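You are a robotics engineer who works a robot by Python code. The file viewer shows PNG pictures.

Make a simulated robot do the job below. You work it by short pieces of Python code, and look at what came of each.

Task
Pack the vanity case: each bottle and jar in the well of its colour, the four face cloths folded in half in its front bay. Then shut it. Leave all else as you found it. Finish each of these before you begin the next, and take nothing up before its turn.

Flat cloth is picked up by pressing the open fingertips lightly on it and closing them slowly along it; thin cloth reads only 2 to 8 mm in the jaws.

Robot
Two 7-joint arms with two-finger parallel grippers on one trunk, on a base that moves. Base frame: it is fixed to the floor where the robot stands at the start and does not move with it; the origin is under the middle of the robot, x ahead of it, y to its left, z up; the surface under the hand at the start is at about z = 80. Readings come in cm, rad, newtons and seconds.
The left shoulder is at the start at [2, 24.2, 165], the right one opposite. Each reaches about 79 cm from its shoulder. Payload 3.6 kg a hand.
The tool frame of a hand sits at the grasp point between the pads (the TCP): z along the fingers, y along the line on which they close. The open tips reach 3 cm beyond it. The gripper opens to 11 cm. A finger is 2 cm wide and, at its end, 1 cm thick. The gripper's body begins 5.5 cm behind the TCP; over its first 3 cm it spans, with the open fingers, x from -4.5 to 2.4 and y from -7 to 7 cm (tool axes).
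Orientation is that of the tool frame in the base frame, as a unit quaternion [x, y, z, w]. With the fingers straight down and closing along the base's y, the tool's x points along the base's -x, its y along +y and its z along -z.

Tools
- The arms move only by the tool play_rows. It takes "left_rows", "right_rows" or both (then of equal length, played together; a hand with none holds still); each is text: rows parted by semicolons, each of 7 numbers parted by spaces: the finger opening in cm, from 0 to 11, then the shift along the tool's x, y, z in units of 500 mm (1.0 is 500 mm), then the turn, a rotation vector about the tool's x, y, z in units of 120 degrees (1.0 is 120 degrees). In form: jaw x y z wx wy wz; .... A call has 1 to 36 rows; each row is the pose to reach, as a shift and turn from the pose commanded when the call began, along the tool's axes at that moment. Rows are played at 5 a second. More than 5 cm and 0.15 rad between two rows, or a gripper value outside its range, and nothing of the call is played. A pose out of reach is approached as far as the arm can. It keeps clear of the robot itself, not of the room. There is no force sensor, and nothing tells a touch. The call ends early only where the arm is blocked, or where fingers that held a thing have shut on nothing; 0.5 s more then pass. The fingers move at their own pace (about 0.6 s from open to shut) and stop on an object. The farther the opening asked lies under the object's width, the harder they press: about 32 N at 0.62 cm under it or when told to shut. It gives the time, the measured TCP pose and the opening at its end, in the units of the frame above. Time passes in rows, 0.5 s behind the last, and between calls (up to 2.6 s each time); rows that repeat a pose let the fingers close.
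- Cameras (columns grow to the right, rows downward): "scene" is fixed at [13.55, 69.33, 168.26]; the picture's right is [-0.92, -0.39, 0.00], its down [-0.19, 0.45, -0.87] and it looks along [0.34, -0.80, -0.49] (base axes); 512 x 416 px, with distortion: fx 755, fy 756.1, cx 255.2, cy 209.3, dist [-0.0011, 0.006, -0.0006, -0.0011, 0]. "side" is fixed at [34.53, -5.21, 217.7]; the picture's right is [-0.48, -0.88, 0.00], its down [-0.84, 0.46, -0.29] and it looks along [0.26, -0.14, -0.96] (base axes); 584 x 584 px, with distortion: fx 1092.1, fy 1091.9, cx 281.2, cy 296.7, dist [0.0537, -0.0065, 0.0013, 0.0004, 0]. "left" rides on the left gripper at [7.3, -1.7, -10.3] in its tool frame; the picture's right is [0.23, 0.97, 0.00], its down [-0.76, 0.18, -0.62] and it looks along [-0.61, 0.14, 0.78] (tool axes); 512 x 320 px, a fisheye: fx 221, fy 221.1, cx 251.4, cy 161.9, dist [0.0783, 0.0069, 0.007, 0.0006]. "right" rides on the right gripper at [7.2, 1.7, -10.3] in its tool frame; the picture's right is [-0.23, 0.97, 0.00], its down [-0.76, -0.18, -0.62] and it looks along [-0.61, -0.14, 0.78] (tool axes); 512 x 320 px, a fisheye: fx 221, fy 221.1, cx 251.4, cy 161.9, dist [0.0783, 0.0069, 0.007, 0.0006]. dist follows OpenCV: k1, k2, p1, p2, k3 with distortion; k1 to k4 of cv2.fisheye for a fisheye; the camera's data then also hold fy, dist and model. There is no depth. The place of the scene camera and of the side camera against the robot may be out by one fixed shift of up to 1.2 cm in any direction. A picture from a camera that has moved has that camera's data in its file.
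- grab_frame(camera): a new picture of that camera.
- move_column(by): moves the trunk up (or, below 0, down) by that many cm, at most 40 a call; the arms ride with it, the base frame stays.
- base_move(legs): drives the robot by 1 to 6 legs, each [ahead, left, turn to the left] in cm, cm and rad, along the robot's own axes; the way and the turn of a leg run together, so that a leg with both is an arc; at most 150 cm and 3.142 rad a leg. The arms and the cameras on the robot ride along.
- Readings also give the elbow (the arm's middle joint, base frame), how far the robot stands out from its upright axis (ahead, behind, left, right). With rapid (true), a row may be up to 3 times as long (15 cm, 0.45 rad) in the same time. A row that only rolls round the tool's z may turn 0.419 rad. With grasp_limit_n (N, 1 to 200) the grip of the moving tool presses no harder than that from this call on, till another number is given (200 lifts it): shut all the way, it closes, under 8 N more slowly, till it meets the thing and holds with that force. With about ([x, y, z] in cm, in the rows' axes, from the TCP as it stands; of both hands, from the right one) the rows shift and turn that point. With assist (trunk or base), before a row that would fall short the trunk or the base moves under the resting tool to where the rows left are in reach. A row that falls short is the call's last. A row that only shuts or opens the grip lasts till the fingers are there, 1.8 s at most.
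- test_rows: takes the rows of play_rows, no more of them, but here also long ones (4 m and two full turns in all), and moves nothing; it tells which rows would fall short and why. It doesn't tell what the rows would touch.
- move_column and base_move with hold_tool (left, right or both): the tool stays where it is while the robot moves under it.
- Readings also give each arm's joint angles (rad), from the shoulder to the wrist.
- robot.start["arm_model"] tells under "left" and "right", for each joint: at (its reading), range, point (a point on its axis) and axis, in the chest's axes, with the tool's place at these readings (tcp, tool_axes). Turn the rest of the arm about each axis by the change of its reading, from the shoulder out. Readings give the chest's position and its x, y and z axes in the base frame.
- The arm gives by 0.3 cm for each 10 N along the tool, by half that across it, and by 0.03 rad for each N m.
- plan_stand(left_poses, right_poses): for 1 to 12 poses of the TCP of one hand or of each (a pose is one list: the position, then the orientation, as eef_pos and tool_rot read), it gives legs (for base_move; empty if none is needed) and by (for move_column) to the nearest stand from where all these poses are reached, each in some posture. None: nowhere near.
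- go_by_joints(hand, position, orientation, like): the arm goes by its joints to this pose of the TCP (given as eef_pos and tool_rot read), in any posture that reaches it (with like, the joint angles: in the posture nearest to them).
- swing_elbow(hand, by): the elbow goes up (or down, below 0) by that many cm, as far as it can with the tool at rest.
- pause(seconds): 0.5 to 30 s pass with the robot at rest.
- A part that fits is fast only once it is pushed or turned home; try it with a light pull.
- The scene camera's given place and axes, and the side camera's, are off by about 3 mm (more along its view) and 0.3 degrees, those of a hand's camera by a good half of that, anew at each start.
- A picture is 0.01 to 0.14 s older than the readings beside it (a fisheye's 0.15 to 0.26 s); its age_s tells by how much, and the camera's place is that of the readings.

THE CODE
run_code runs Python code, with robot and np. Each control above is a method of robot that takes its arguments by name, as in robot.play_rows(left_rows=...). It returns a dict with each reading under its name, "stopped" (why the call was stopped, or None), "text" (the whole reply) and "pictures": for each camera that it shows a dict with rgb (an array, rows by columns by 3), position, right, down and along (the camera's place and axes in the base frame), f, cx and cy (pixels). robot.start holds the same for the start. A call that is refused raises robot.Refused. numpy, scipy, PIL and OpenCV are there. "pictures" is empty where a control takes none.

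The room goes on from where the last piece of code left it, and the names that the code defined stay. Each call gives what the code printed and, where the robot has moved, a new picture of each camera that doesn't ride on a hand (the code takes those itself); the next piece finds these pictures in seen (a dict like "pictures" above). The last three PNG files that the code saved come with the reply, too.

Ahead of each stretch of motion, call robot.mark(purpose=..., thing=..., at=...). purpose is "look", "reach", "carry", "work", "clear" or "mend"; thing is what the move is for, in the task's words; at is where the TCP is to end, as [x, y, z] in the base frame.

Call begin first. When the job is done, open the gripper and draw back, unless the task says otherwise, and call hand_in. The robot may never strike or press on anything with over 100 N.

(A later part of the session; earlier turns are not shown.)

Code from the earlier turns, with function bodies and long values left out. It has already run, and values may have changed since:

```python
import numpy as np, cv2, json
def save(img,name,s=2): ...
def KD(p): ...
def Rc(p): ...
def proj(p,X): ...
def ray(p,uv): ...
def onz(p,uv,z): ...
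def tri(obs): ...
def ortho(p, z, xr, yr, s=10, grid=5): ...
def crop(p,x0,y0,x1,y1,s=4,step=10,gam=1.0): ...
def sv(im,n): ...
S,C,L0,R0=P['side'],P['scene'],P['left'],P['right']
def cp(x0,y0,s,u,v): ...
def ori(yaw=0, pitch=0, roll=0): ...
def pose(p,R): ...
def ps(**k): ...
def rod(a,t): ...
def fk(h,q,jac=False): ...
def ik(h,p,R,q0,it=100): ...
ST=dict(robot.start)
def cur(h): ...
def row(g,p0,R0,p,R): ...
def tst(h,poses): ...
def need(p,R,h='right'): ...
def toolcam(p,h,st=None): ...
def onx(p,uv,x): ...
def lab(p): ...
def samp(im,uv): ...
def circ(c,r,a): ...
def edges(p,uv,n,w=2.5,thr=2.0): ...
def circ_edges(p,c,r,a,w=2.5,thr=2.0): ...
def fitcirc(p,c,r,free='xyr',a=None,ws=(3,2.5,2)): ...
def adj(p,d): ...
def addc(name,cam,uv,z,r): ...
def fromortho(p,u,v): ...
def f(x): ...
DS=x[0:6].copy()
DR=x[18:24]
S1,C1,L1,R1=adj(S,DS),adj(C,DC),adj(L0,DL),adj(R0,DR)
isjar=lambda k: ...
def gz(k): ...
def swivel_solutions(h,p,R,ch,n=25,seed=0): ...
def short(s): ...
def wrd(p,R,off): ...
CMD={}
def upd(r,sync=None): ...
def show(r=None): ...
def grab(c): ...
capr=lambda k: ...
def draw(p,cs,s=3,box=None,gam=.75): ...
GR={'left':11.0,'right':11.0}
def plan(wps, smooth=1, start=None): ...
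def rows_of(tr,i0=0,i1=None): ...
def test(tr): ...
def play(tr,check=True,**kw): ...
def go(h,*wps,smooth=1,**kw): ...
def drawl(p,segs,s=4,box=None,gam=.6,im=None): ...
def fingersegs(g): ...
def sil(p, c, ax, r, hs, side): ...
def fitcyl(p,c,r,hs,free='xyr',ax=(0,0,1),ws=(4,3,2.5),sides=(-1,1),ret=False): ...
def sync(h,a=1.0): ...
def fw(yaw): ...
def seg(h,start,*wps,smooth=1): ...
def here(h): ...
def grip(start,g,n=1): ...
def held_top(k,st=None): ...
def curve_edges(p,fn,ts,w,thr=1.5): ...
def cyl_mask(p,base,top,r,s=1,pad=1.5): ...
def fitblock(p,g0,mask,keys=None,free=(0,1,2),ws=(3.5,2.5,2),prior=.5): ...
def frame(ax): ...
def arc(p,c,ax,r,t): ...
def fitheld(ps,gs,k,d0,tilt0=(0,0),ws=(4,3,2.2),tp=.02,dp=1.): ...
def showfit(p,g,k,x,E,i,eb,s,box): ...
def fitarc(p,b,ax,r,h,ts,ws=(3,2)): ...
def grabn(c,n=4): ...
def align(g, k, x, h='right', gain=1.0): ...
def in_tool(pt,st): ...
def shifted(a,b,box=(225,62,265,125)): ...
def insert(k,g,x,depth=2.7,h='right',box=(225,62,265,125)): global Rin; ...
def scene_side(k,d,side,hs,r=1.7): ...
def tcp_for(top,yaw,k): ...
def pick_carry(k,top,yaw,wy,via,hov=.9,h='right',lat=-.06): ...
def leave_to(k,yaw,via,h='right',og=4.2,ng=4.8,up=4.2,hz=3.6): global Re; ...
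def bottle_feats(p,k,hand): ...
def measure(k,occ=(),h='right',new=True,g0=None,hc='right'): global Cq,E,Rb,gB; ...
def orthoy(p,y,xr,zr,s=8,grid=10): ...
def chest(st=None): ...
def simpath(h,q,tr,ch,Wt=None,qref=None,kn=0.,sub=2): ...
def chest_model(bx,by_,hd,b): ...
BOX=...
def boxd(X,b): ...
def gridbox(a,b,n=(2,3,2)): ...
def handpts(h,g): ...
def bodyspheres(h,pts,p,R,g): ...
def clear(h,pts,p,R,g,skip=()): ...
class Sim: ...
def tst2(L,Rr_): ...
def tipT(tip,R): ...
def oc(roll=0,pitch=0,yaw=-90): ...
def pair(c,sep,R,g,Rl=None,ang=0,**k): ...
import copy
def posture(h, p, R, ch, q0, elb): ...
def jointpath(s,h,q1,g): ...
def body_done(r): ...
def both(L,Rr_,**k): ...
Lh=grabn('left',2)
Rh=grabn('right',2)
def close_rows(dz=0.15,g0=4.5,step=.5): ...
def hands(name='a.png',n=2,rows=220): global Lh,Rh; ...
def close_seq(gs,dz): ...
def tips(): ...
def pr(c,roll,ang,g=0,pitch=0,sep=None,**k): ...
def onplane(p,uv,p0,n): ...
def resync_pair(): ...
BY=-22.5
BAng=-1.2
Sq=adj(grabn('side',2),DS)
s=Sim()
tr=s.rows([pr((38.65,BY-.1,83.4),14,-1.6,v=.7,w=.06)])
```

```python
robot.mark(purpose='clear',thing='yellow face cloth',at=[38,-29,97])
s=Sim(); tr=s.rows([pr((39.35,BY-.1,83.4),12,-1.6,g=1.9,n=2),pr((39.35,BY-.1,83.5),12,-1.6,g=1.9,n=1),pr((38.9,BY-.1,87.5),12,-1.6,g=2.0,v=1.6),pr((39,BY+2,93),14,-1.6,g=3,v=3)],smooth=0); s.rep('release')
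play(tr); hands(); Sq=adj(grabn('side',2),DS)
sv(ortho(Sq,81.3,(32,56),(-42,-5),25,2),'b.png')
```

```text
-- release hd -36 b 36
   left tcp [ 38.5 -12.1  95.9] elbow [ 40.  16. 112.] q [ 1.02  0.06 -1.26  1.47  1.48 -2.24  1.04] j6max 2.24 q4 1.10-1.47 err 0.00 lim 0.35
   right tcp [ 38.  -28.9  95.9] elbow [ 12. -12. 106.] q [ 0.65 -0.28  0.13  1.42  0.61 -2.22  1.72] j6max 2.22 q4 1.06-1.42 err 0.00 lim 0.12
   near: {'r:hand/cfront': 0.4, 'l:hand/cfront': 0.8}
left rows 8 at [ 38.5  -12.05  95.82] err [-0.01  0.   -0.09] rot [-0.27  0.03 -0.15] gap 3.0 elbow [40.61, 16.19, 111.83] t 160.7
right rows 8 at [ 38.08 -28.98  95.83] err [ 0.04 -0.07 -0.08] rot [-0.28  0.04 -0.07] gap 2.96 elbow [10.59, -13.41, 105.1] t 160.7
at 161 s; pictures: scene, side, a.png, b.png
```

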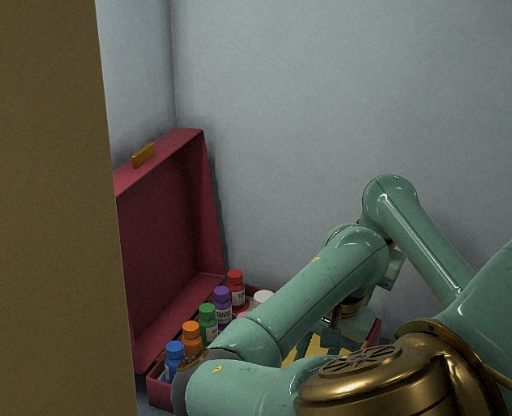

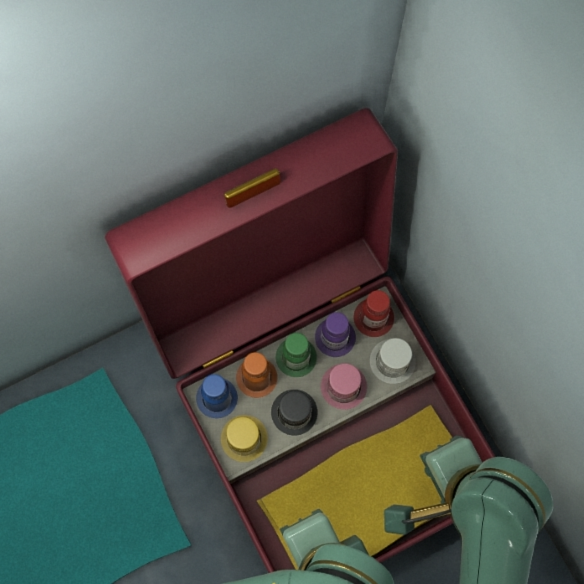

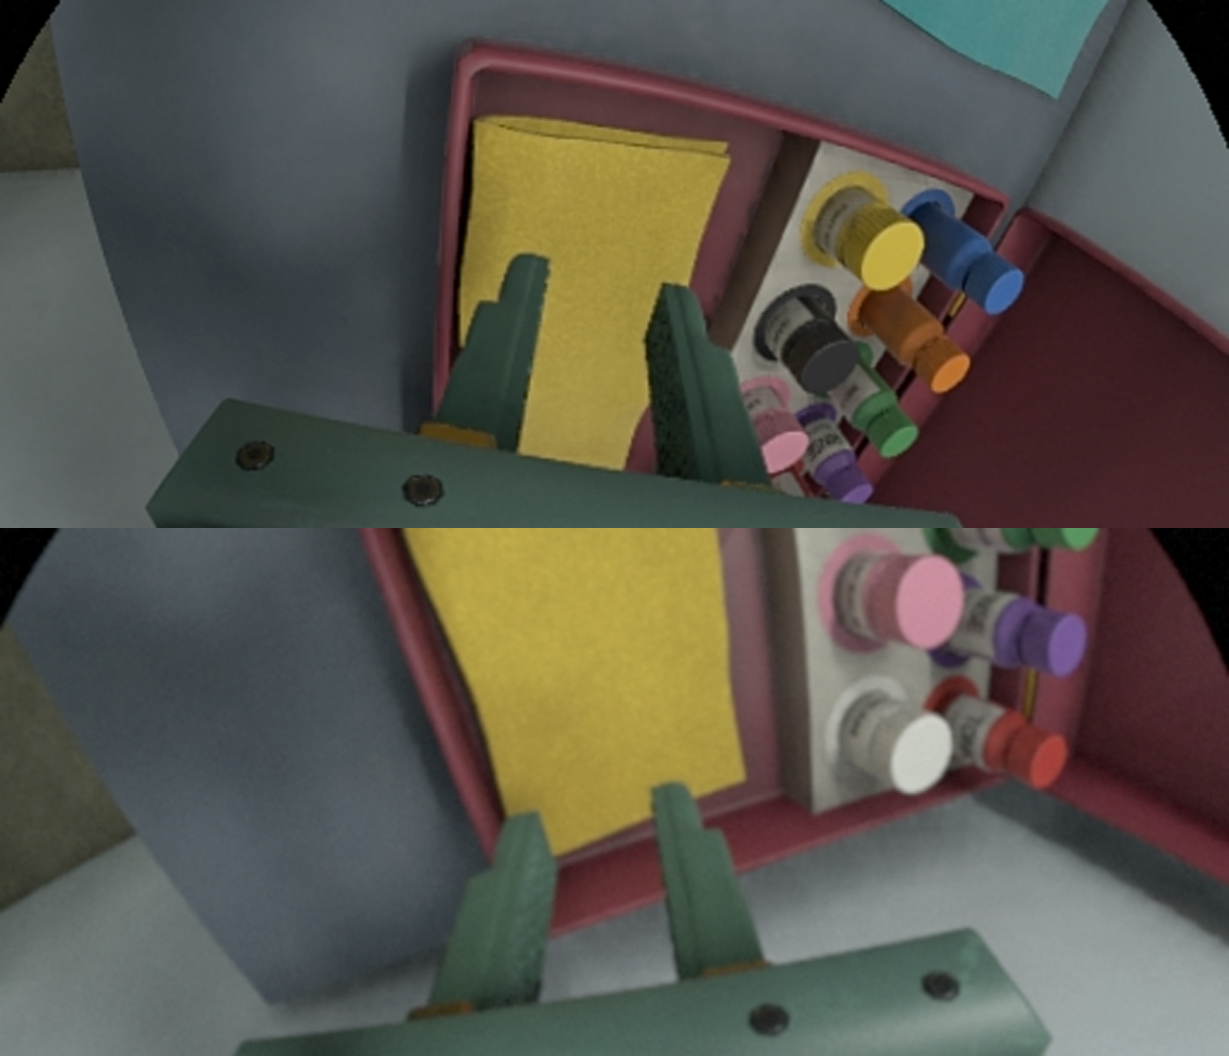

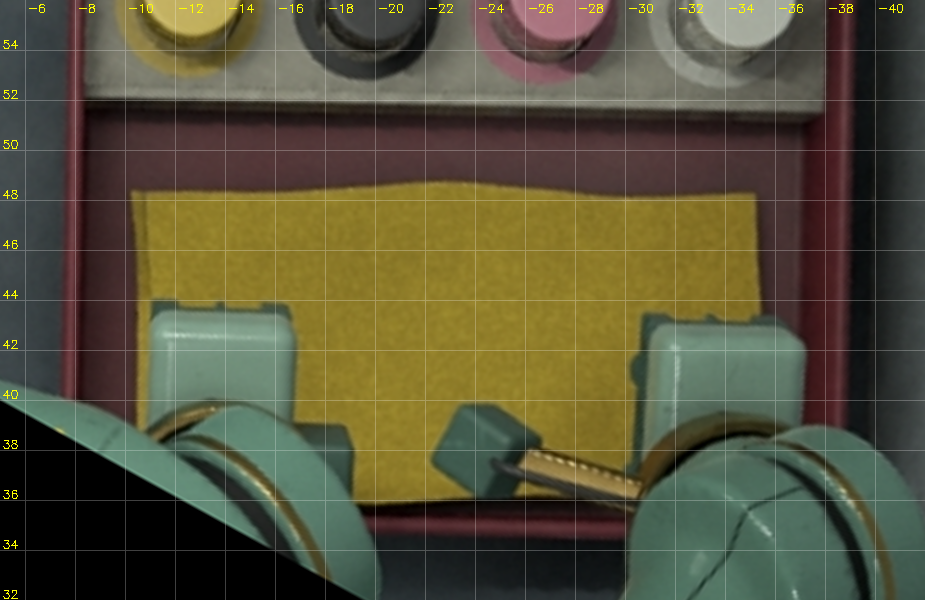

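```python
sv(np.hstack([ortho(S1,80.4,(44,80),(-5,27),22,2),ortho(adj(R0,DR),80.4,(44,80),(-5,27),22,2)]),'a.png')
SEP=17; cT=np.array([60.8,11.5,0])
s=Sim(); s.body(hd=-2); s.rep('pivot')
s.rows([pr((56.5,11.5,94.5),6,0,g=4.5)]); s.rep('toward')
s.body(b=45.5); s.rep('sink')
s.rows([pr(cT+[0,0,82.2],0,0,g=4.5),pr(cT+[0,0,80.2],0,0,g=4.5)]); s.rep('pinch')
s.rows([pr(cT+[-1,0,84],3,0),pr(cT+[-5,0,89.8],10,0)]); s.rep('lift')
s.body(b=35.5); s.rep('rise')
s1=copy.deepcopy(s)
s.rows([pr((44,4,100),20,5)]); s.rep('in')
s.body(hd=-35); s.rep('ride')
s.rows([pr((44,-21.5,100),20,-3),pr((49,BY,96),17,BAng)]); s.rep('over')
s=s1
s.rows([pr((49,9,100),17,10)]); s.rep('in')
s.body(hd=-35); s.rep('ride')
s.rows([pr((45,-21.5,100),20,-3),pr((49,BY,96),17,BAng)]); s.rep('over')
```

```text
-- pivot hd -2 b 36
   left tcp [47.4 12.7 95.9] elbow [ 34.  37. 112.] q [ 1.03  0.07 -1.28  1.47  1.48 -2.22  1.04] j6max 2.22 q4 1.47-1.47 err 0.00 lim 0.47
   right tcp [56.4 -1.6 95.9] elbow [ 25.  -4. 105.] q [ 0.64 -0.2   0.03  1.42  0.73 -2.23  1.82] j6max 2.23 q4 1.42-1.42 err 0.00 lim 0.20
   near: {}
-- toward hd -2 b 36
   left tcp [56.2 20.  97.5] elbow [ 35.  41. 114.] q [ 1.09  0.19 -1.09  1.25  1.53 -2.01  0.01] j6max 2.19 q4 1.25-1.46 err 0.00 lim 0.49
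   right tcp [56.2  3.  97.5] elbow [ 26.   2. 109.] q [ 0.74 -0.4   0.1   1.28  0.45 -2.32  2.42] j6max 2.32 q4 1.28-1.41 err 0.25 lim 0.00
   near: {}
-- sink hd -2 b 46
   left tcp [56.2 20.  87.5] elbow [ 37.  43. 103.] q [ 1.13  0.24 -1.09  1.41  1.56 -2.08  0.13] j6max 2.08 q4 1.26-1.41 err 0.00 lim 0.60
   right tcp [56.2  3.  87.5] elbow [27.  2. 97.] q [ 0.72 -0.4   0.03  1.44  0.55 -2.45  2.5 ] j6max 2.45 q4 1.29-1.44 err 0.24 lim 0.00
   near: {}
-- pinch hd -2 b 46
   left tcp [60.8 20.  83.2] elbow [ 38.  37. 104.] q [ 1.18  0.06 -1.05  0.89  1.48 -1.9  -0.24] j6max 2.05 q4 0.89-1.27 err 0.00 lim 0.47
   right tcp [60.8  3.  83.2] elbow [ 32.  -2. 100.] q [ 0.94 -0.28 -0.01  0.92  0.56 -2.16  2.46] j6max 2.40 q4 0.92-1.30 err 0.00 lim 0.03
   near: {'l:hand/table': 0.2, 'r:hand/table': 0.2}
-- lift hd -2 b 46
   left tcp [55.3 20.  92.8] elbow [ 38.  44. 105.] q [ 1.2   0.29 -1.1   1.57  1.67 -2.2   0.3 ] j6max 2.20 q4 1.02-1.57 err 0.00 lim 0.51
   right tcp [55.3  3.  92.8] elbow [27.  2. 97.] q [ 0.72 -0.4   0.01  1.61  0.68 -2.68  2.64] j6max 2.68 q4 1.05-1.61 err 2.16 lim 0.00
   near: {'l:hand/table': 1.9, 'r:hand/table': 1.9}
-- rise hd -2 b 36
   left tcp [ 55.3  20.  102.8] elbow [ 35.  43. 116.] q [ 1.15  0.25 -1.09  1.44  1.62 -2.14  0.18] j6max 2.19 q4 1.44-1.56 err 0.00 lim 0.65
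   right tcp [ 55.3   3.  102.8] elbow [ 26.   1. 108.] q [ 0.73 -0.35 -0.04  1.47  0.75 -2.6   2.68] j6max 2.69 q4 1.47-1.59 err 0.97 lim 0.00
   near: {}
-- in hd -2 b 36
   left tcp [ 42.2  12.4 102.8] elbow [ 35.  40. 115.] q [ 1.16  0.16 -1.38  1.88  1.65 -2.34  0.95] j6max 2.34 q4 1.52-1.88 err 0.00 lim 0.53
   right tcp [ 43.7  -4.6 102.8] elbow [ 16.   1. 102.] q [ 0.32 -0.36  0.03  2.18  0.89 -2.81  2.47] j6max 2.81 q4 1.58-2.18 err 0.00 lim 0.03
   near: {}
-- ride hd -35 b 36
   left tcp [ 34.4  -9.  102.8] elbow [ 44.  18. 115.] q [ 1.16  0.16 -1.38  1.88  1.65 -2.34  0.95] j6max 2.34 q4 1.88-1.88 err 0.00 lim 0.53
   right tcp [ 26.4 -24.1 102.8] elbow [  7.  -4. 102.] q [ 0.32 -0.36  0.03  2.18  0.89 -2.81  2.47] j6max 2.81 q4 2.18-2.18 err 0.00 lim 0.04
   near: {}
-- over hd -35 b 36
   left tcp [ 48.3 -14.   98.9] elbow [ 42.  15. 116.] q [ 1.18  0.06 -1.24  1.19  1.42 -2.05  0.71] j6max 2.33 q4 1.19-1.84 err 0.00 lim 0.46
   right tcp [ 47.9 -31.   98.9] elbow [ 16. -20. 113.] q [ 1.02 -0.07 -0.27  0.86  0.85 -1.83  1.82] j6max 2.78 q4 0.86-2.11 err 0.00 lim 0.07
   near: {}
-- in hd -2 b 36
   left tcp [ 46.7  17.2 102.9] elbow [ 35.  44. 115.] q [ 1.15  0.28 -1.28  1.82  1.66 -2.28  0.81] j6max 2.28 q4 1.51-1.82 err 0.00 lim 0.58
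   right tcp [ 49.6   0.5 102.9] elbow [ 21.   1. 104.] q [ 0.5  -0.34 -0.06  1.88  0.86 -2.71  2.5 ] j6max 2.71 q4 1.55-1.88 err 0.00 lim 0.05
   near: {}
-- ride hd -35 b 36
   left tcp [ 40.7  -7.4 102.9] elbow [ 46.  21. 115.] q [ 1.15  0.28 -1.28  1.82  1.66 -2.28  0.81] j6max 2.28 q4 1.82-1.82 err 0.00 lim 0.58
   right tcp [ 34.1 -23.  102.9] elbow [ 10.  -7. 104.] q [ 0.5  -0.34 -0.06  1.88  0.86 -2.71  2.5 ] j6max 2.71 q4 1.88-1.88 err 0.00 lim 0.06
   near: {}
-- over hd -35 b 36
   left tcp [ 48.3 -14.   98.9] elbow [ 42.  15. 116.] q [ 1.18  0.05 -1.24  1.19  1.42 -2.05  0.71] j6max 2.28 q4 1.19-1.77 err 0.00 lim 0.46
   right tcp [ 47.9 -31.   98.9] elbow [ 16. -20. 113.] q [ 1.02 -0.07 -0.28  0.86  0.86 -1.83  1.82] j6max 2.65 q4 0.86-1.81 err 0.00 lim 0.11
   near: {}
at 161 s; pictures: a.png
```

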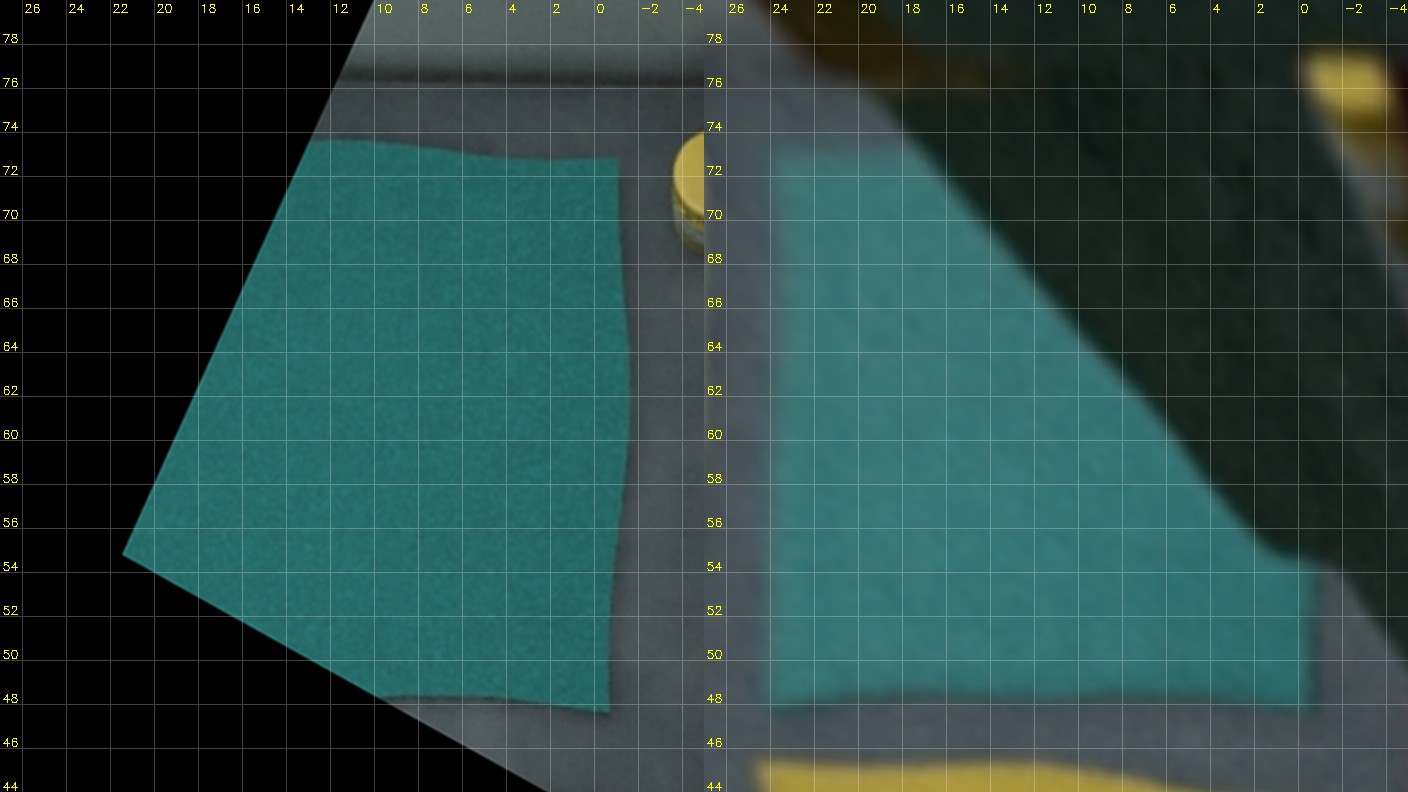

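```python
cT=np.array([60.6,11.3,0])
robot.mark(purpose='reach',thing='teal face cloth',at=[60.6,2.8,83.2])
body_done(robot.base_move(legs=[[0,0,np.radians(35)]]))
s=Sim(); tr=s.rows([pr((57,11.3,95),9,0,g=4.5)]); s.rep('toward'); play(tr)
body_done(robot.move_column(by=-10))
s=Sim(); tr=s.rows([pr(cT+[0,0,82.0],0,0,g=4.5,v=2)]); s.rep('hover')
for h in tr: tr[h]+=[tr[h][-1]]
play(tr); print(ST['right_joint angles'],ST['left_joint angles'])
hands()
sv(np.hstack([ortho(Lh,80.4,(44,78),(5,30),22,2),ortho(Rh,80.4,(44,78),(-8,17),22,2)]),'b.png')
```

```text
body: hd -0.8 b 35.5 chest [  4.64  14.88 129.73] xy [2.32, 15.18, -0.014] L [47.44, 13.58, 95.82] [32.91, 37.99, 111.9] 3.0 R [56.76, -0.51, 95.77] [25.3, -3.5, 105.23] 2.96 None []
-- toward hd -1 b 36
   left tcp [56.5 19.8 98. ] elbow [ 34.  41. 115.] q [ 1.11  0.17 -1.11  1.26  1.48 -1.97 -0.01] j6max 2.19 q4 1.26-1.46 err 0.00 lim 0.48
   right tcp [56.5  2.8 98. ] elbow [ 26.   2. 108.] q [ 0.71 -0.39  0.09  1.35  0.43 -2.29  2.39] j6max 2.29 q4 1.35-1.41 err 0.00 lim 0.01
   near: {}
left rows 6 at [56.53 19.83 97.97] err [-0.    0.03  0.01] rot [-0.08 -0.   -0.01] gap 4.37 elbow [34.41, 41.49, 114.51] t 164.9
right rows 6 at [56.57  2.8  98.01] err [ 0.04 -0.    0.05] rot [-0.32  0.08 -0.03] gap 4.37 elbow [26.38, -0.49, 107.08] t 164.9
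body: hd -0.9 b 45.5 chest [  7.18  14.87 119.78] xy [2.32, 15.18, -0.016] L [56.47, 19.79, 88.08] [36.8, 43.38, 104.5] 4.37 R [56.56, 2.79, 88.12] [27.09, -0.3, 95.51] 4.37 None []
-- hover hd -1 b 46
   left tcp [60.6 19.8 85. ] elbow [ 38.  38. 106.] q [ 1.25  0.05 -1.13  0.89  1.56 -1.89 -0.22] j6max 1.97 q4 0.89-1.34 err 0.00 lim 0.45
   right tcp [60.6  2.8 85. ] elbow [ 32.  -2. 100.] q [ 0.94 -0.23 -0.07  1.01  0.71 -2.28  2.57] j6max 2.45 q4 1.01-1.42 err 0.00 lim 0.11
   near: {'l:hand/table': 2.0, 'r:hand/table': 2.0}
left rows 5 at [60.67 19.8  84.89] err [ 0.07  0.   -0.11] rot [ 0.08  0.08 -0.32] gap 4.37 elbow [37.9, 37.49, 105.89] t 168.1
right rows 5 at [60.62  2.76 84.92] err [ 0.02 -0.04 -0.08] rot [-0.24 -0.08 -0.08] gap 4.37 elbow [32.3, -2.32, 99.69] t 168.1
[0.922, -0.232, -0.066, 1.009, 0.696, -2.271, 2.56] [1.234, 0.051, -1.138, 0.88, 1.557, -1.883, -0.23]
at 168 s; pictures: scene, side, a.png, b.png
```

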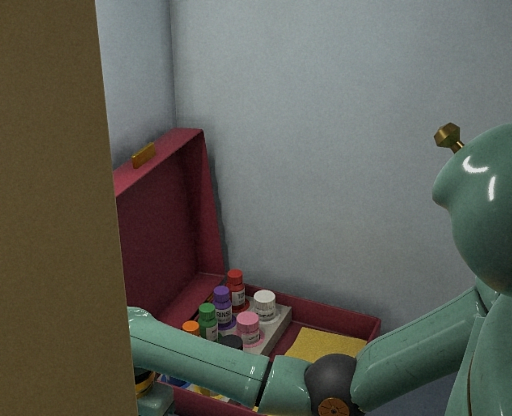

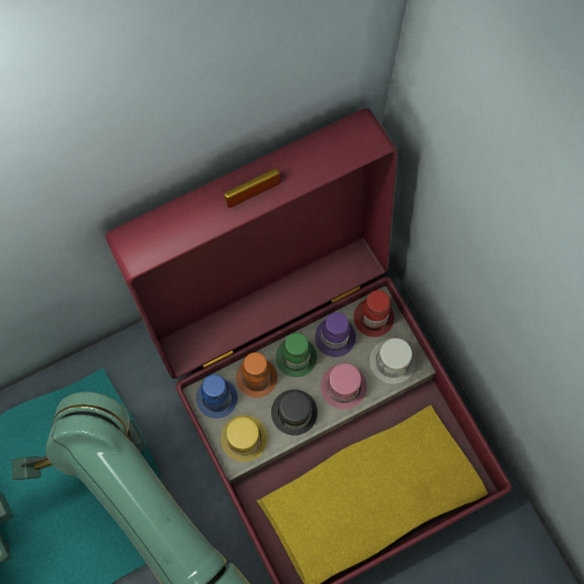

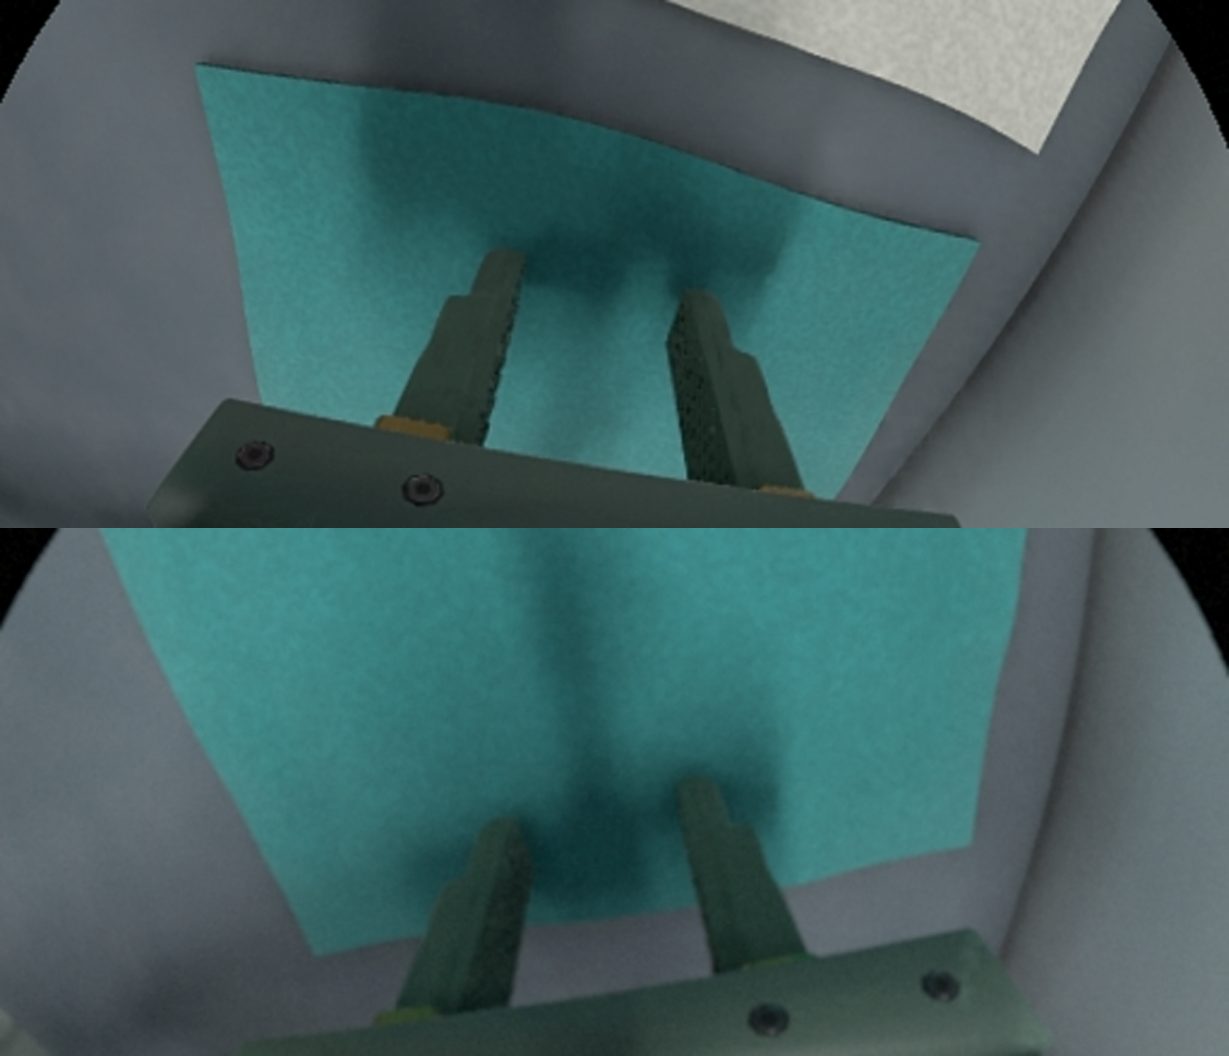

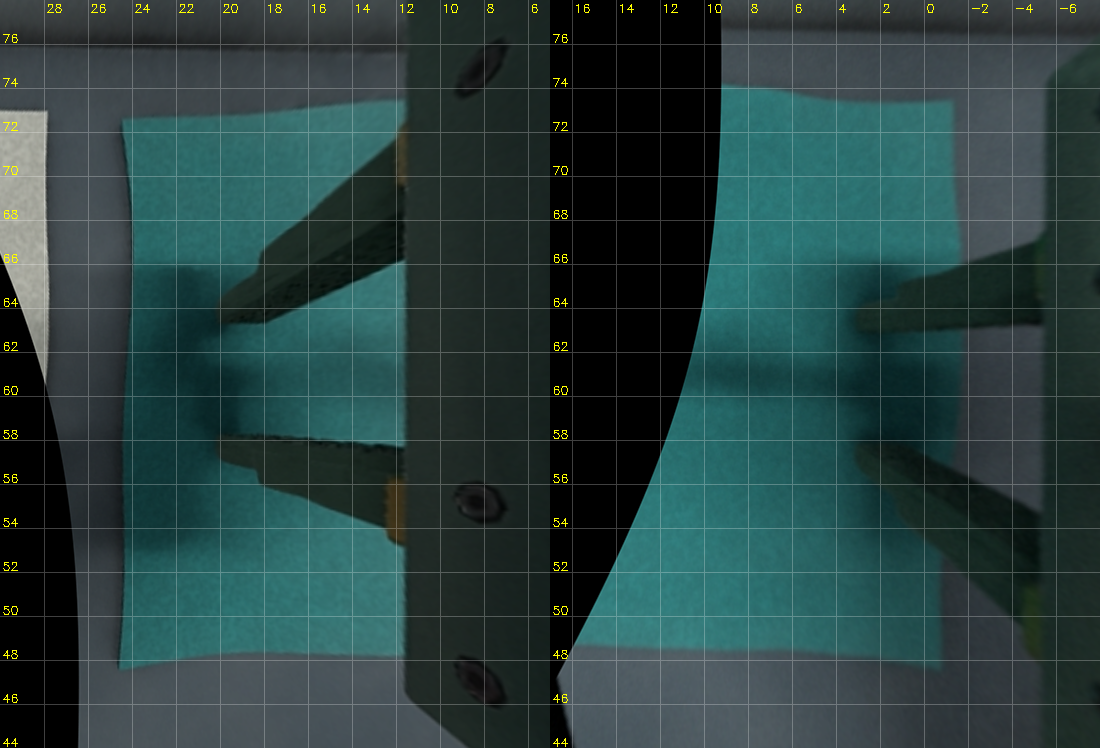

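```python
def press(tl,trr,Rl,Rr_,g=4.5):
    tl=np.array(tl,float); trr=np.array(trr,float)
    e0={h:cur(h)[0]-CMD[h][0] for h in('left','right')}
    tr=plan([both((tipT(tl+[0,0,.9],Rl),Rl,g),(tipT(trr+[0,0,.9],Rr_),Rr_,g),v=1.2),both((tipT(tl,Rl),Rl,g),(tipT(trr,Rr_),Rr_,g),v=.45)])
    play(tr)
    return {h:(cur(h)[0]-CMD[h][0]-e0[h])[2] for h in e0}
def pinch(dz={'left':0,'right':0},g0=4.5):
    aim={h:(CMD[h][0]-[0,0,dz[h]],CMD[h][1]) for h in('left','right')}
    for attempt in range(3):
        gs=[float(g) for g in np.arange(g0-.6,.5,-.6)]+[0.,0.]
        tr={h:[(aim[h][0]-[0,0,.006*i],aim[h][1],g) for i,g in enumerate(gs)] for h in aim}
        try: play(tr,check=False); return
        except RuntimeError:
            if 'left the tool' not in str(ST['stopped']): raise
            g0=max(ST['left_finger_gap'],ST['right_finger_gap']); GR['left']=GR['right']=g0
R0c=oc()
d=press((60.5,19.9,79.95),(60.8,2.85,80.2),R0c,R0c); print(d)
if min(d.values())>.1 and max(d.values())<.55:
    robot.mark(purpose='work',thing='teal face cloth: pinch its middle line',at=[60.8,2.85,83.2])
    pinch({h:max(0,.25-d[h]) for h in d})
hands()
```

```text
left rows 4 at [60.54 20.   83.04] err [0.04 0.1  0.09] rot [ 0.08 -0.08 -0.32] gap 4.37 elbow [37.5, 37.22, 105.3] t 169.1
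right rows 4 at [60.81  2.81 83.4 ] err [ 0.01 -0.04  0.2 ] rot [-0.16 -0.32 -0.16] gap 4.37 elbow [32.39, -2.8, 99.7] t 169.1
{'left': np.float64(0.20000000000000284), 'right': np.float64(0.28000000000000114)}
time_s: 172.0
left_eef_pos: [60.53, 19.98, 83.08]
left_tool_rot: [0.708, 0.706, -0.001, 0.0]
left_finger_gap: 1.22
left_joint angles: [1.211, 0.042, -1.141, 0.845, 1.517, -1.827, -0.271]
left_elbow: [37.51, 37.29, 105.2]
right_eef_pos: [60.85, 2.85, 83.43]
right_tool_rot: [0.708, 0.706, -0.001, 0.002]
right_finger_gap: 1.25
right_joint angles: [0.929, -0.216, -0.093, 0.949, 0.675, -2.182, 2.527]
right_elbow: [32.52, -2.71, 99.79]
left joints allow a turn about the tool's z of: [2.618, -3.316]
right joints allow a turn about the tool's z of: [0.698, -5.76]
trunk travel left (down, up): [-30.8, 45.5]
robot x, y, heading: [2.33, 15.18, -0.016]
stands out: [65.0, 30.0, 31.0, 31.0]
chest position: [7.23, 14.86, 119.76]
chest axes: [[0.9899, -0.0151, -0.1407], [0.0152, 0.9999, 0.0], [0.1407, -0.0021, 0.9901]]
stopped in row 6 (right hand): the held thing left the tool; the commanded pose is now the measured one
left rows 3 at [60.54 19.96 83.03] err [0.04 0.06 0.14] rot [ 0.16  0.   -0.16] gap 0.46 elbow [37.48, 37.11, 105.31] t 172.9
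right rows 3 at [60.84  2.85 83.37] err [0.04 0.   0.18] rot [-0.08 -0.24 -0.16] gap 0.46 elbow [32.5, -2.78, 99.79] t 172.9
at 173 s; pictures: scene, side, a.png
```

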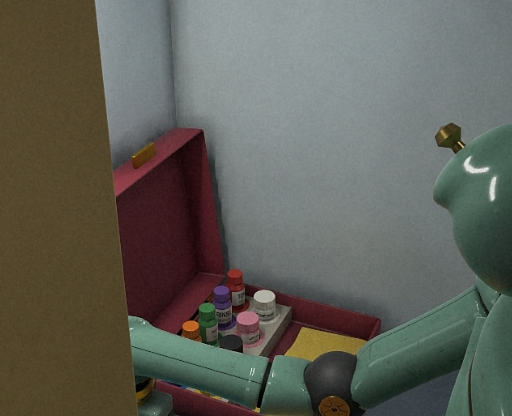

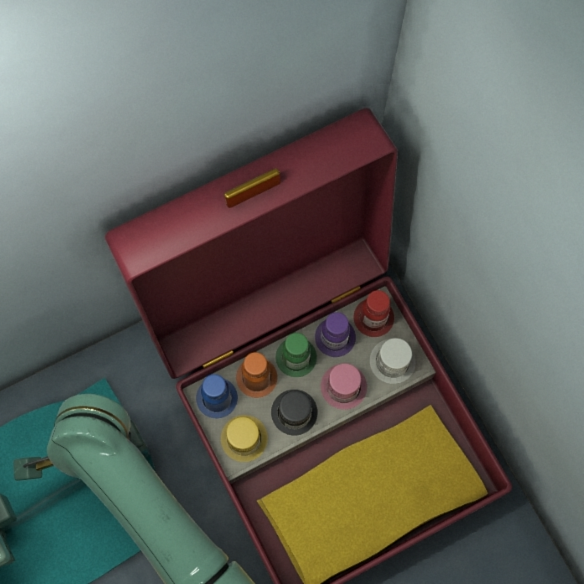

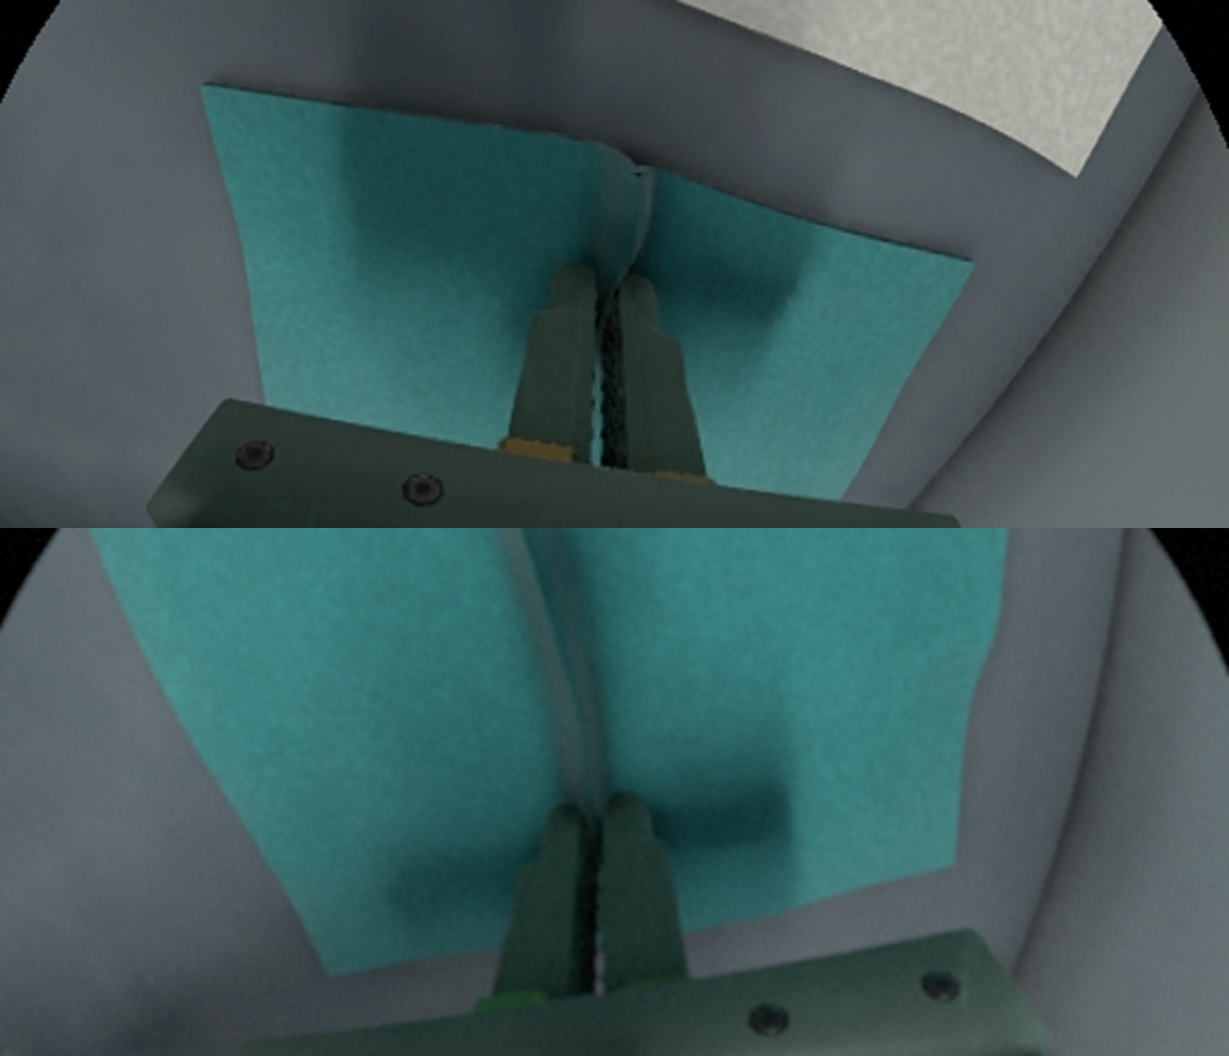

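```python
tl,trr=tips(); SEP=np.linalg.norm((tl-trr)[:2]); c0=(tl+trr)/2; a0=np.degrees(np.arctan2(-(tl-trr)[0],(tl-trr)[1])); print(SEP,c0,a0)
s=Sim(); tr=s.rows([pr(c0+[-1,0,3],4,.5,v=1.5),pr(c0+[-3.5,0,6.5],13,2,v=2)]); s.rep('lift')
s.body(b=32); s.rep('rise')
s.rows([pr((49,9,100.3),22,9)]); s.rep('in')
s.body(hd=-35); s.rep('ride')
s.rows([pr((45,-21.3,100.3),21,-3),pr((48.8,BY,98.8),17,BAng)]); s.rep('over')
robot.mark(purpose='carry',thing='teal face cloth, folded, to the front bay',at=[39.2,-31,87])
play(tr)
body_done(robot.move_column(by=13.5)); resync_pair()
s=Sim(); tr=s.rows([pr((49,9,100.3),22,9,v=3)],smooth=2); s.rep('in'); play(tr)
hands()
s=Sim(); s.body(hd=-35); s.rep('ride')
s.rows([pr((45,-21.3,100.3),21,-3),pr((48.8,BY,98.8),17,BAng)]); s.rep('over')
```

```text
17.052639091941163 [60.65 11.38 80.04] 1.008032864250343
-- lift hd -1 b 46
   left tcp [56.2 19.9 89.5] elbow [ 37.  44. 105.] q [ 1.2   0.27 -1.2   1.5   1.5  -2.    0.21] j6max 2.00 q4 0.90-1.50 err 0.00 lim 0.46
   right tcp [56.8  2.8 89.5] elbow [27. -0. 95.] q [ 0.69 -0.3  -0.08  1.56  0.68 -2.44  2.55] j6max 2.44 q4 1.00-1.56 err 0.00 lim 0.10
   near: {'l:hand/table': 0.5, 'r:hand/table': 0.8}
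-- rise hd -1 b 32
   left tcp [ 56.2  19.9 103. ] elbow [ 34.  43. 120.] q [ 1.15  0.21 -1.19  1.31  1.47 -1.91  0.07] j6max 1.99 q4 1.31-1.48 err 0.00 lim 0.61
   right tcp [ 56.8   2.8 103. ] elbow [ 26.  -2. 111.] q [ 0.7  -0.24 -0.11  1.38  0.68 -2.31  2.53] j6max 2.43 q4 1.38-1.54 err 0.00 lim 0.11
   near: {}
-- in hd -1 b 32
   left tcp [ 46.6  17.2 103.1] elbow [ 33.  44. 118.] q [ 1.08  0.27 -1.35  1.78  1.42 -2.14  0.69] j6max 2.14 q4 1.41-1.78 err 0.00 lim 0.63
   right tcp [ 49.2   0.4 103.1] elbow [ 18.  -3. 105.] q [ 0.38 -0.19 -0.15  1.9   0.76 -2.37  2.4 ] j6max 2.38 q4 1.48-1.90 err 0.00 lim 0.16
   near: {}
-- ride hd -35 b 32
   left tcp [ 40.1  -8.2 103.1] elbow [ 44.  22. 118.] q [ 1.08  0.27 -1.35  1.78  1.42 -2.14  0.69] j6max 2.14 q4 1.78-1.78 err 0.00 lim 0.67
   right tcp [ 32.9 -23.7 103.1] elbow [  5.  -9. 105.] q [ 0.38 -0.19 -0.15  1.9   0.76 -2.37  2.4 ] j6max 2.37 q4 1.90-1.90 err 0.00 lim 0.21
   near: {}
-- over hd -35 b 32
   left tcp [ 48.1 -14.  101.7] elbow [ 41.  15. 120.] q [ 1.16  0.04 -1.25  1.14  1.39 -1.99  0.67] j6max 2.16 q4 1.14-1.73 err 0.00 lim 0.44
   right tcp [ 47.7 -31.  101.7] elbow [ 15. -20. 118.] q [ 1.03 -0.08 -0.27  0.76  0.83 -1.75  1.77] j6max 2.34 q4 0.76-1.82 err 0.00 lim 0.24
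   near: {}
left rows 6 at [56.24 19.84 89.31] err [ 0.06 -0.03 -0.15] rot [0.17 0.25 0.06] gap 0.46 elbow [36.8, 44.11, 104.6] t 174.6
right rows 6 at [56.78  2.81 89.38] err [ 0.01 -0.02 -0.08] rot [-0.08  0.34  0.11] gap 0.46 elbow [26.6, -0.02, 95.19] t 174.6
body: hd -0.9 b 32.0 chest [  4.08  14.94 133.24] xy [2.33, 15.18, -0.016] L [56.28, 19.85, 102.74] [34.7, 42.92, 120.08] 0.46 R [56.85, 2.82, 102.78] [26.01, -1.9, 110.2] 0.46 None []
tips [56.96 19.88 99.82] [57.53  2.85 99.86] sep 17.03212132464519
-- in hd -1 b 32
   left tcp [ 46.6  17.2 103.1] elbow [ 34.  44. 119.] q [ 1.13  0.28 -1.41  1.79  1.44 -2.09  0.72] j6max 2.09 q4 1.36-1.79 err 0.00 lim 0.64
   right tcp [ 49.2   0.4 103.1] elbow [ 18.  -3. 105.] q [ 0.37 -0.19 -0.14  1.91  0.76 -2.38  2.4 ] j6max 2.38 q4 1.43-1.91 err 0.00 lim 0.16
   near: {}
left rows 6 at [ 46.46  17.28 103.16] err [-0.1   0.03  0.08] rot [-0.01  0.16 -0.07] gap 0.46 elbow [33.71, 44.52, 118.7] t 178.7
right rows 6 at [ 49.17   0.41 103.16] err [-0.05  0.01  0.08] rot [-0.13 -0.01 -0.27] gap 0.42 elbow [18.21, -4.49, 104.62] t 178.7
-- ride hd -35 b 32
   left tcp [ 40.2  -8.1 103.1] elbow [ 45.  22. 119.] q [ 1.13  0.28 -1.41  1.79  1.44 -2.09  0.71] j6max 2.09 q4 1.79-1.79 err 0.00 lim 0.68
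   right tcp [ 33.  -23.5 103.1] elbow [  5. -10. 105.] q [ 0.38 -0.15 -0.18  1.91  0.81 -2.39  2.46] j6max 2.39 q4 1.91-1.91 err 0.00 lim 0.26
   near: {}
-- over hd -35 b 32
   left tcp [ 48.1 -14.  101.7] elbow [ 42.  15. 121.] q [ 1.19  0.05 -1.31  1.15  1.43 -1.96  0.69] j6max 2.11 q4 1.15-1.74 err 0.00 lim 0.45
   right tcp [ 47.7 -31.  101.7] elbow [ 15. -20. 118.] q [ 1.02 -0.06 -0.31  0.8   0.87 -1.76  1.8 ] j6max 2.35 q4 0.80-1.84 err 0.00 lim 0.28
   near: {}
at 179 s; pictures: scene, side, a.png
```

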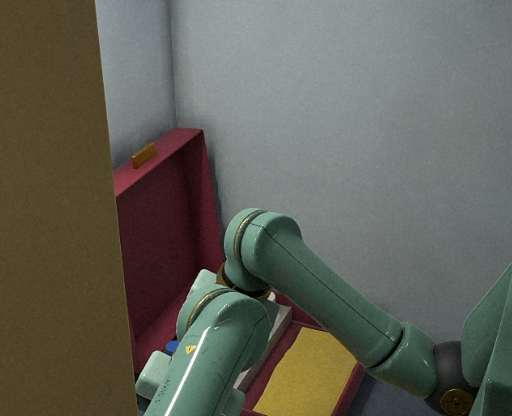

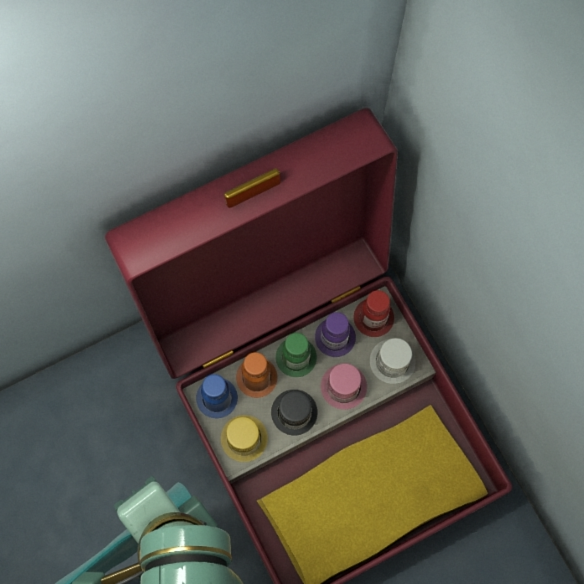

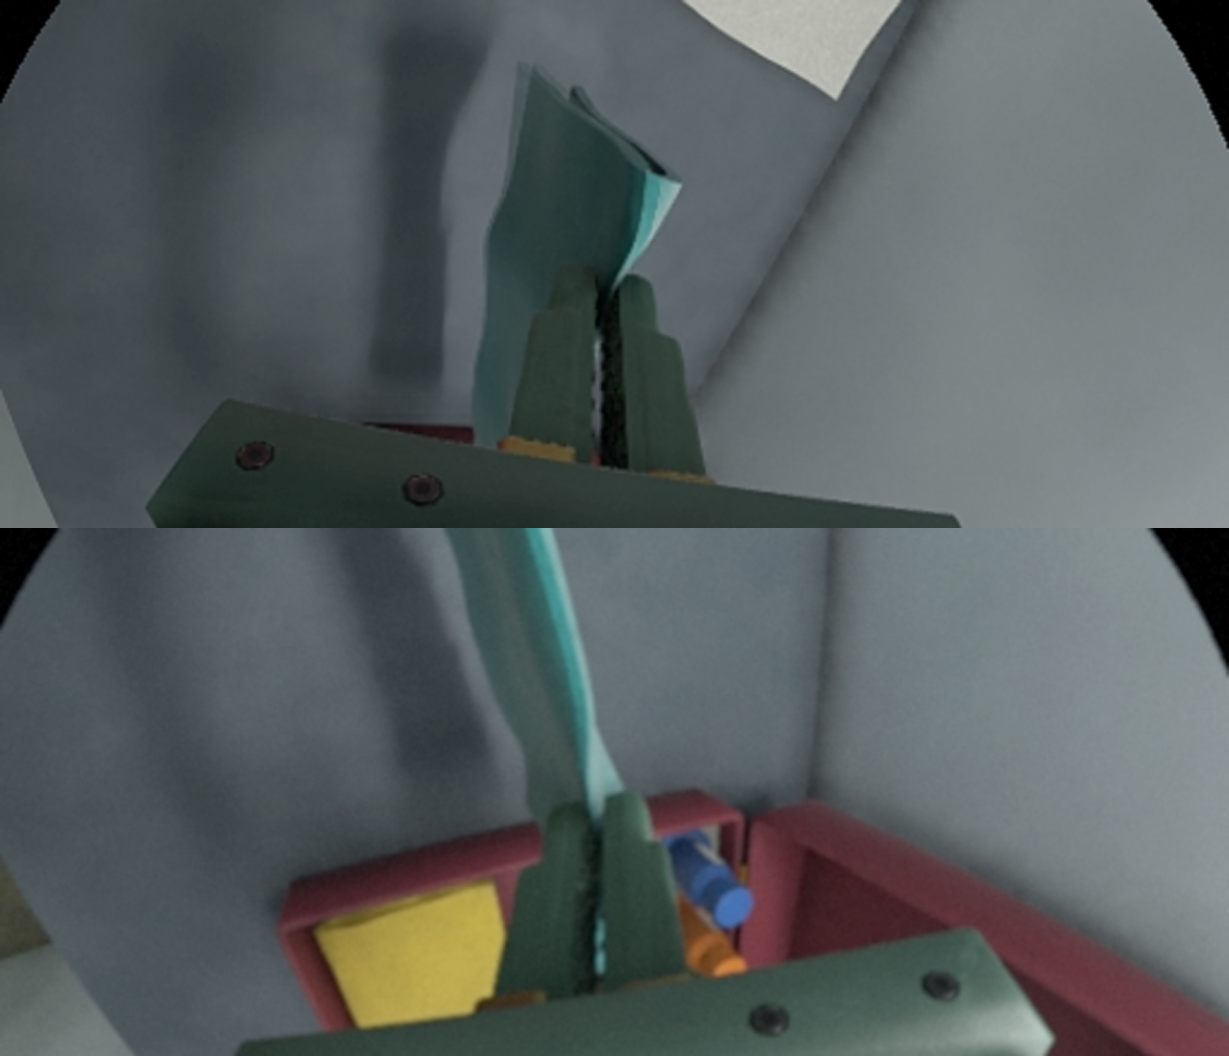

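```python
BY=-22.7
body_done(robot.base_move(legs=[[0,0,np.radians(-34)]])); resync_pair()
s=Sim(); tr=s.rows([pr((44,-20.8,100.3),21,-5,v=3),pr((48.7,BY,98.8),17,BAng,v=1.8)],smooth=2); s.rep('over'); play(tr)
body_done(robot.move_column(by=-3.5)); resync_pair()
hands()
```

```text
body: hd -34.1 b 32.0 chest [  3.71  13.93 133.26] xy [2.18, 15.24, -0.594] L [40.5, -7.36, 103.18] [44.7, 22.39, 118.7] 0.46 R [33.56, -22.95, 103.18] [4.11, -12.31, 104.51] 0.42 None []
tips [ 41.52  -7.83 100.4 ] [ 34.58 -23.42 100.4 ] sep 17.071355551016833
-- over hd -34 b 32
   left tcp [ 48.  -14.2 101.7] elbow [ 41.  15. 121.] q [ 1.2   0.02 -1.31  1.11  1.42 -1.95  0.66] j6max 2.11 q4 1.11-1.77 err 0.00 lim 0.42
   right tcp [ 47.6 -31.2 101.7] elbow [ 15. -21. 117.] q [ 1.01 -0.01 -0.36  0.84  0.93 -1.78  1.83] j6max 2.39 q4 0.84-1.88 err 0.00 lim 0.34
   near: {}
left rows 9 at [ 47.99 -14.21 101.72] err [-0.01 -0.05  0.05] rot [ 0.08 -0.33  0.07] gap 0.46 elbow [41.31, 14.89, 120.61] t 185.4
right rows 9 at [ 47.64 -31.14 101.66] err [-0.    0.07 -0.01] rot [-0.11 -0.24 -0.29] gap 0.42 elbow [14.92, -21.0, 116.8] t 185.4
body: hd -34.0 b 35.5 chest [  4.19  13.6  129.76] xy [2.18, 15.24, -0.592] L [48.02, -14.13, 98.24] [40.01, 14.71, 113.91] 0.46 R [47.63, -31.15, 98.24] [16.71, -17.5, 112.4] 0.42 None []
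tips [ 48.91 -14.14  95.38] [ 48.51 -31.16  95.37] sep 17.022153196105073
at 187 s; pictures: scene, side, a.png
```

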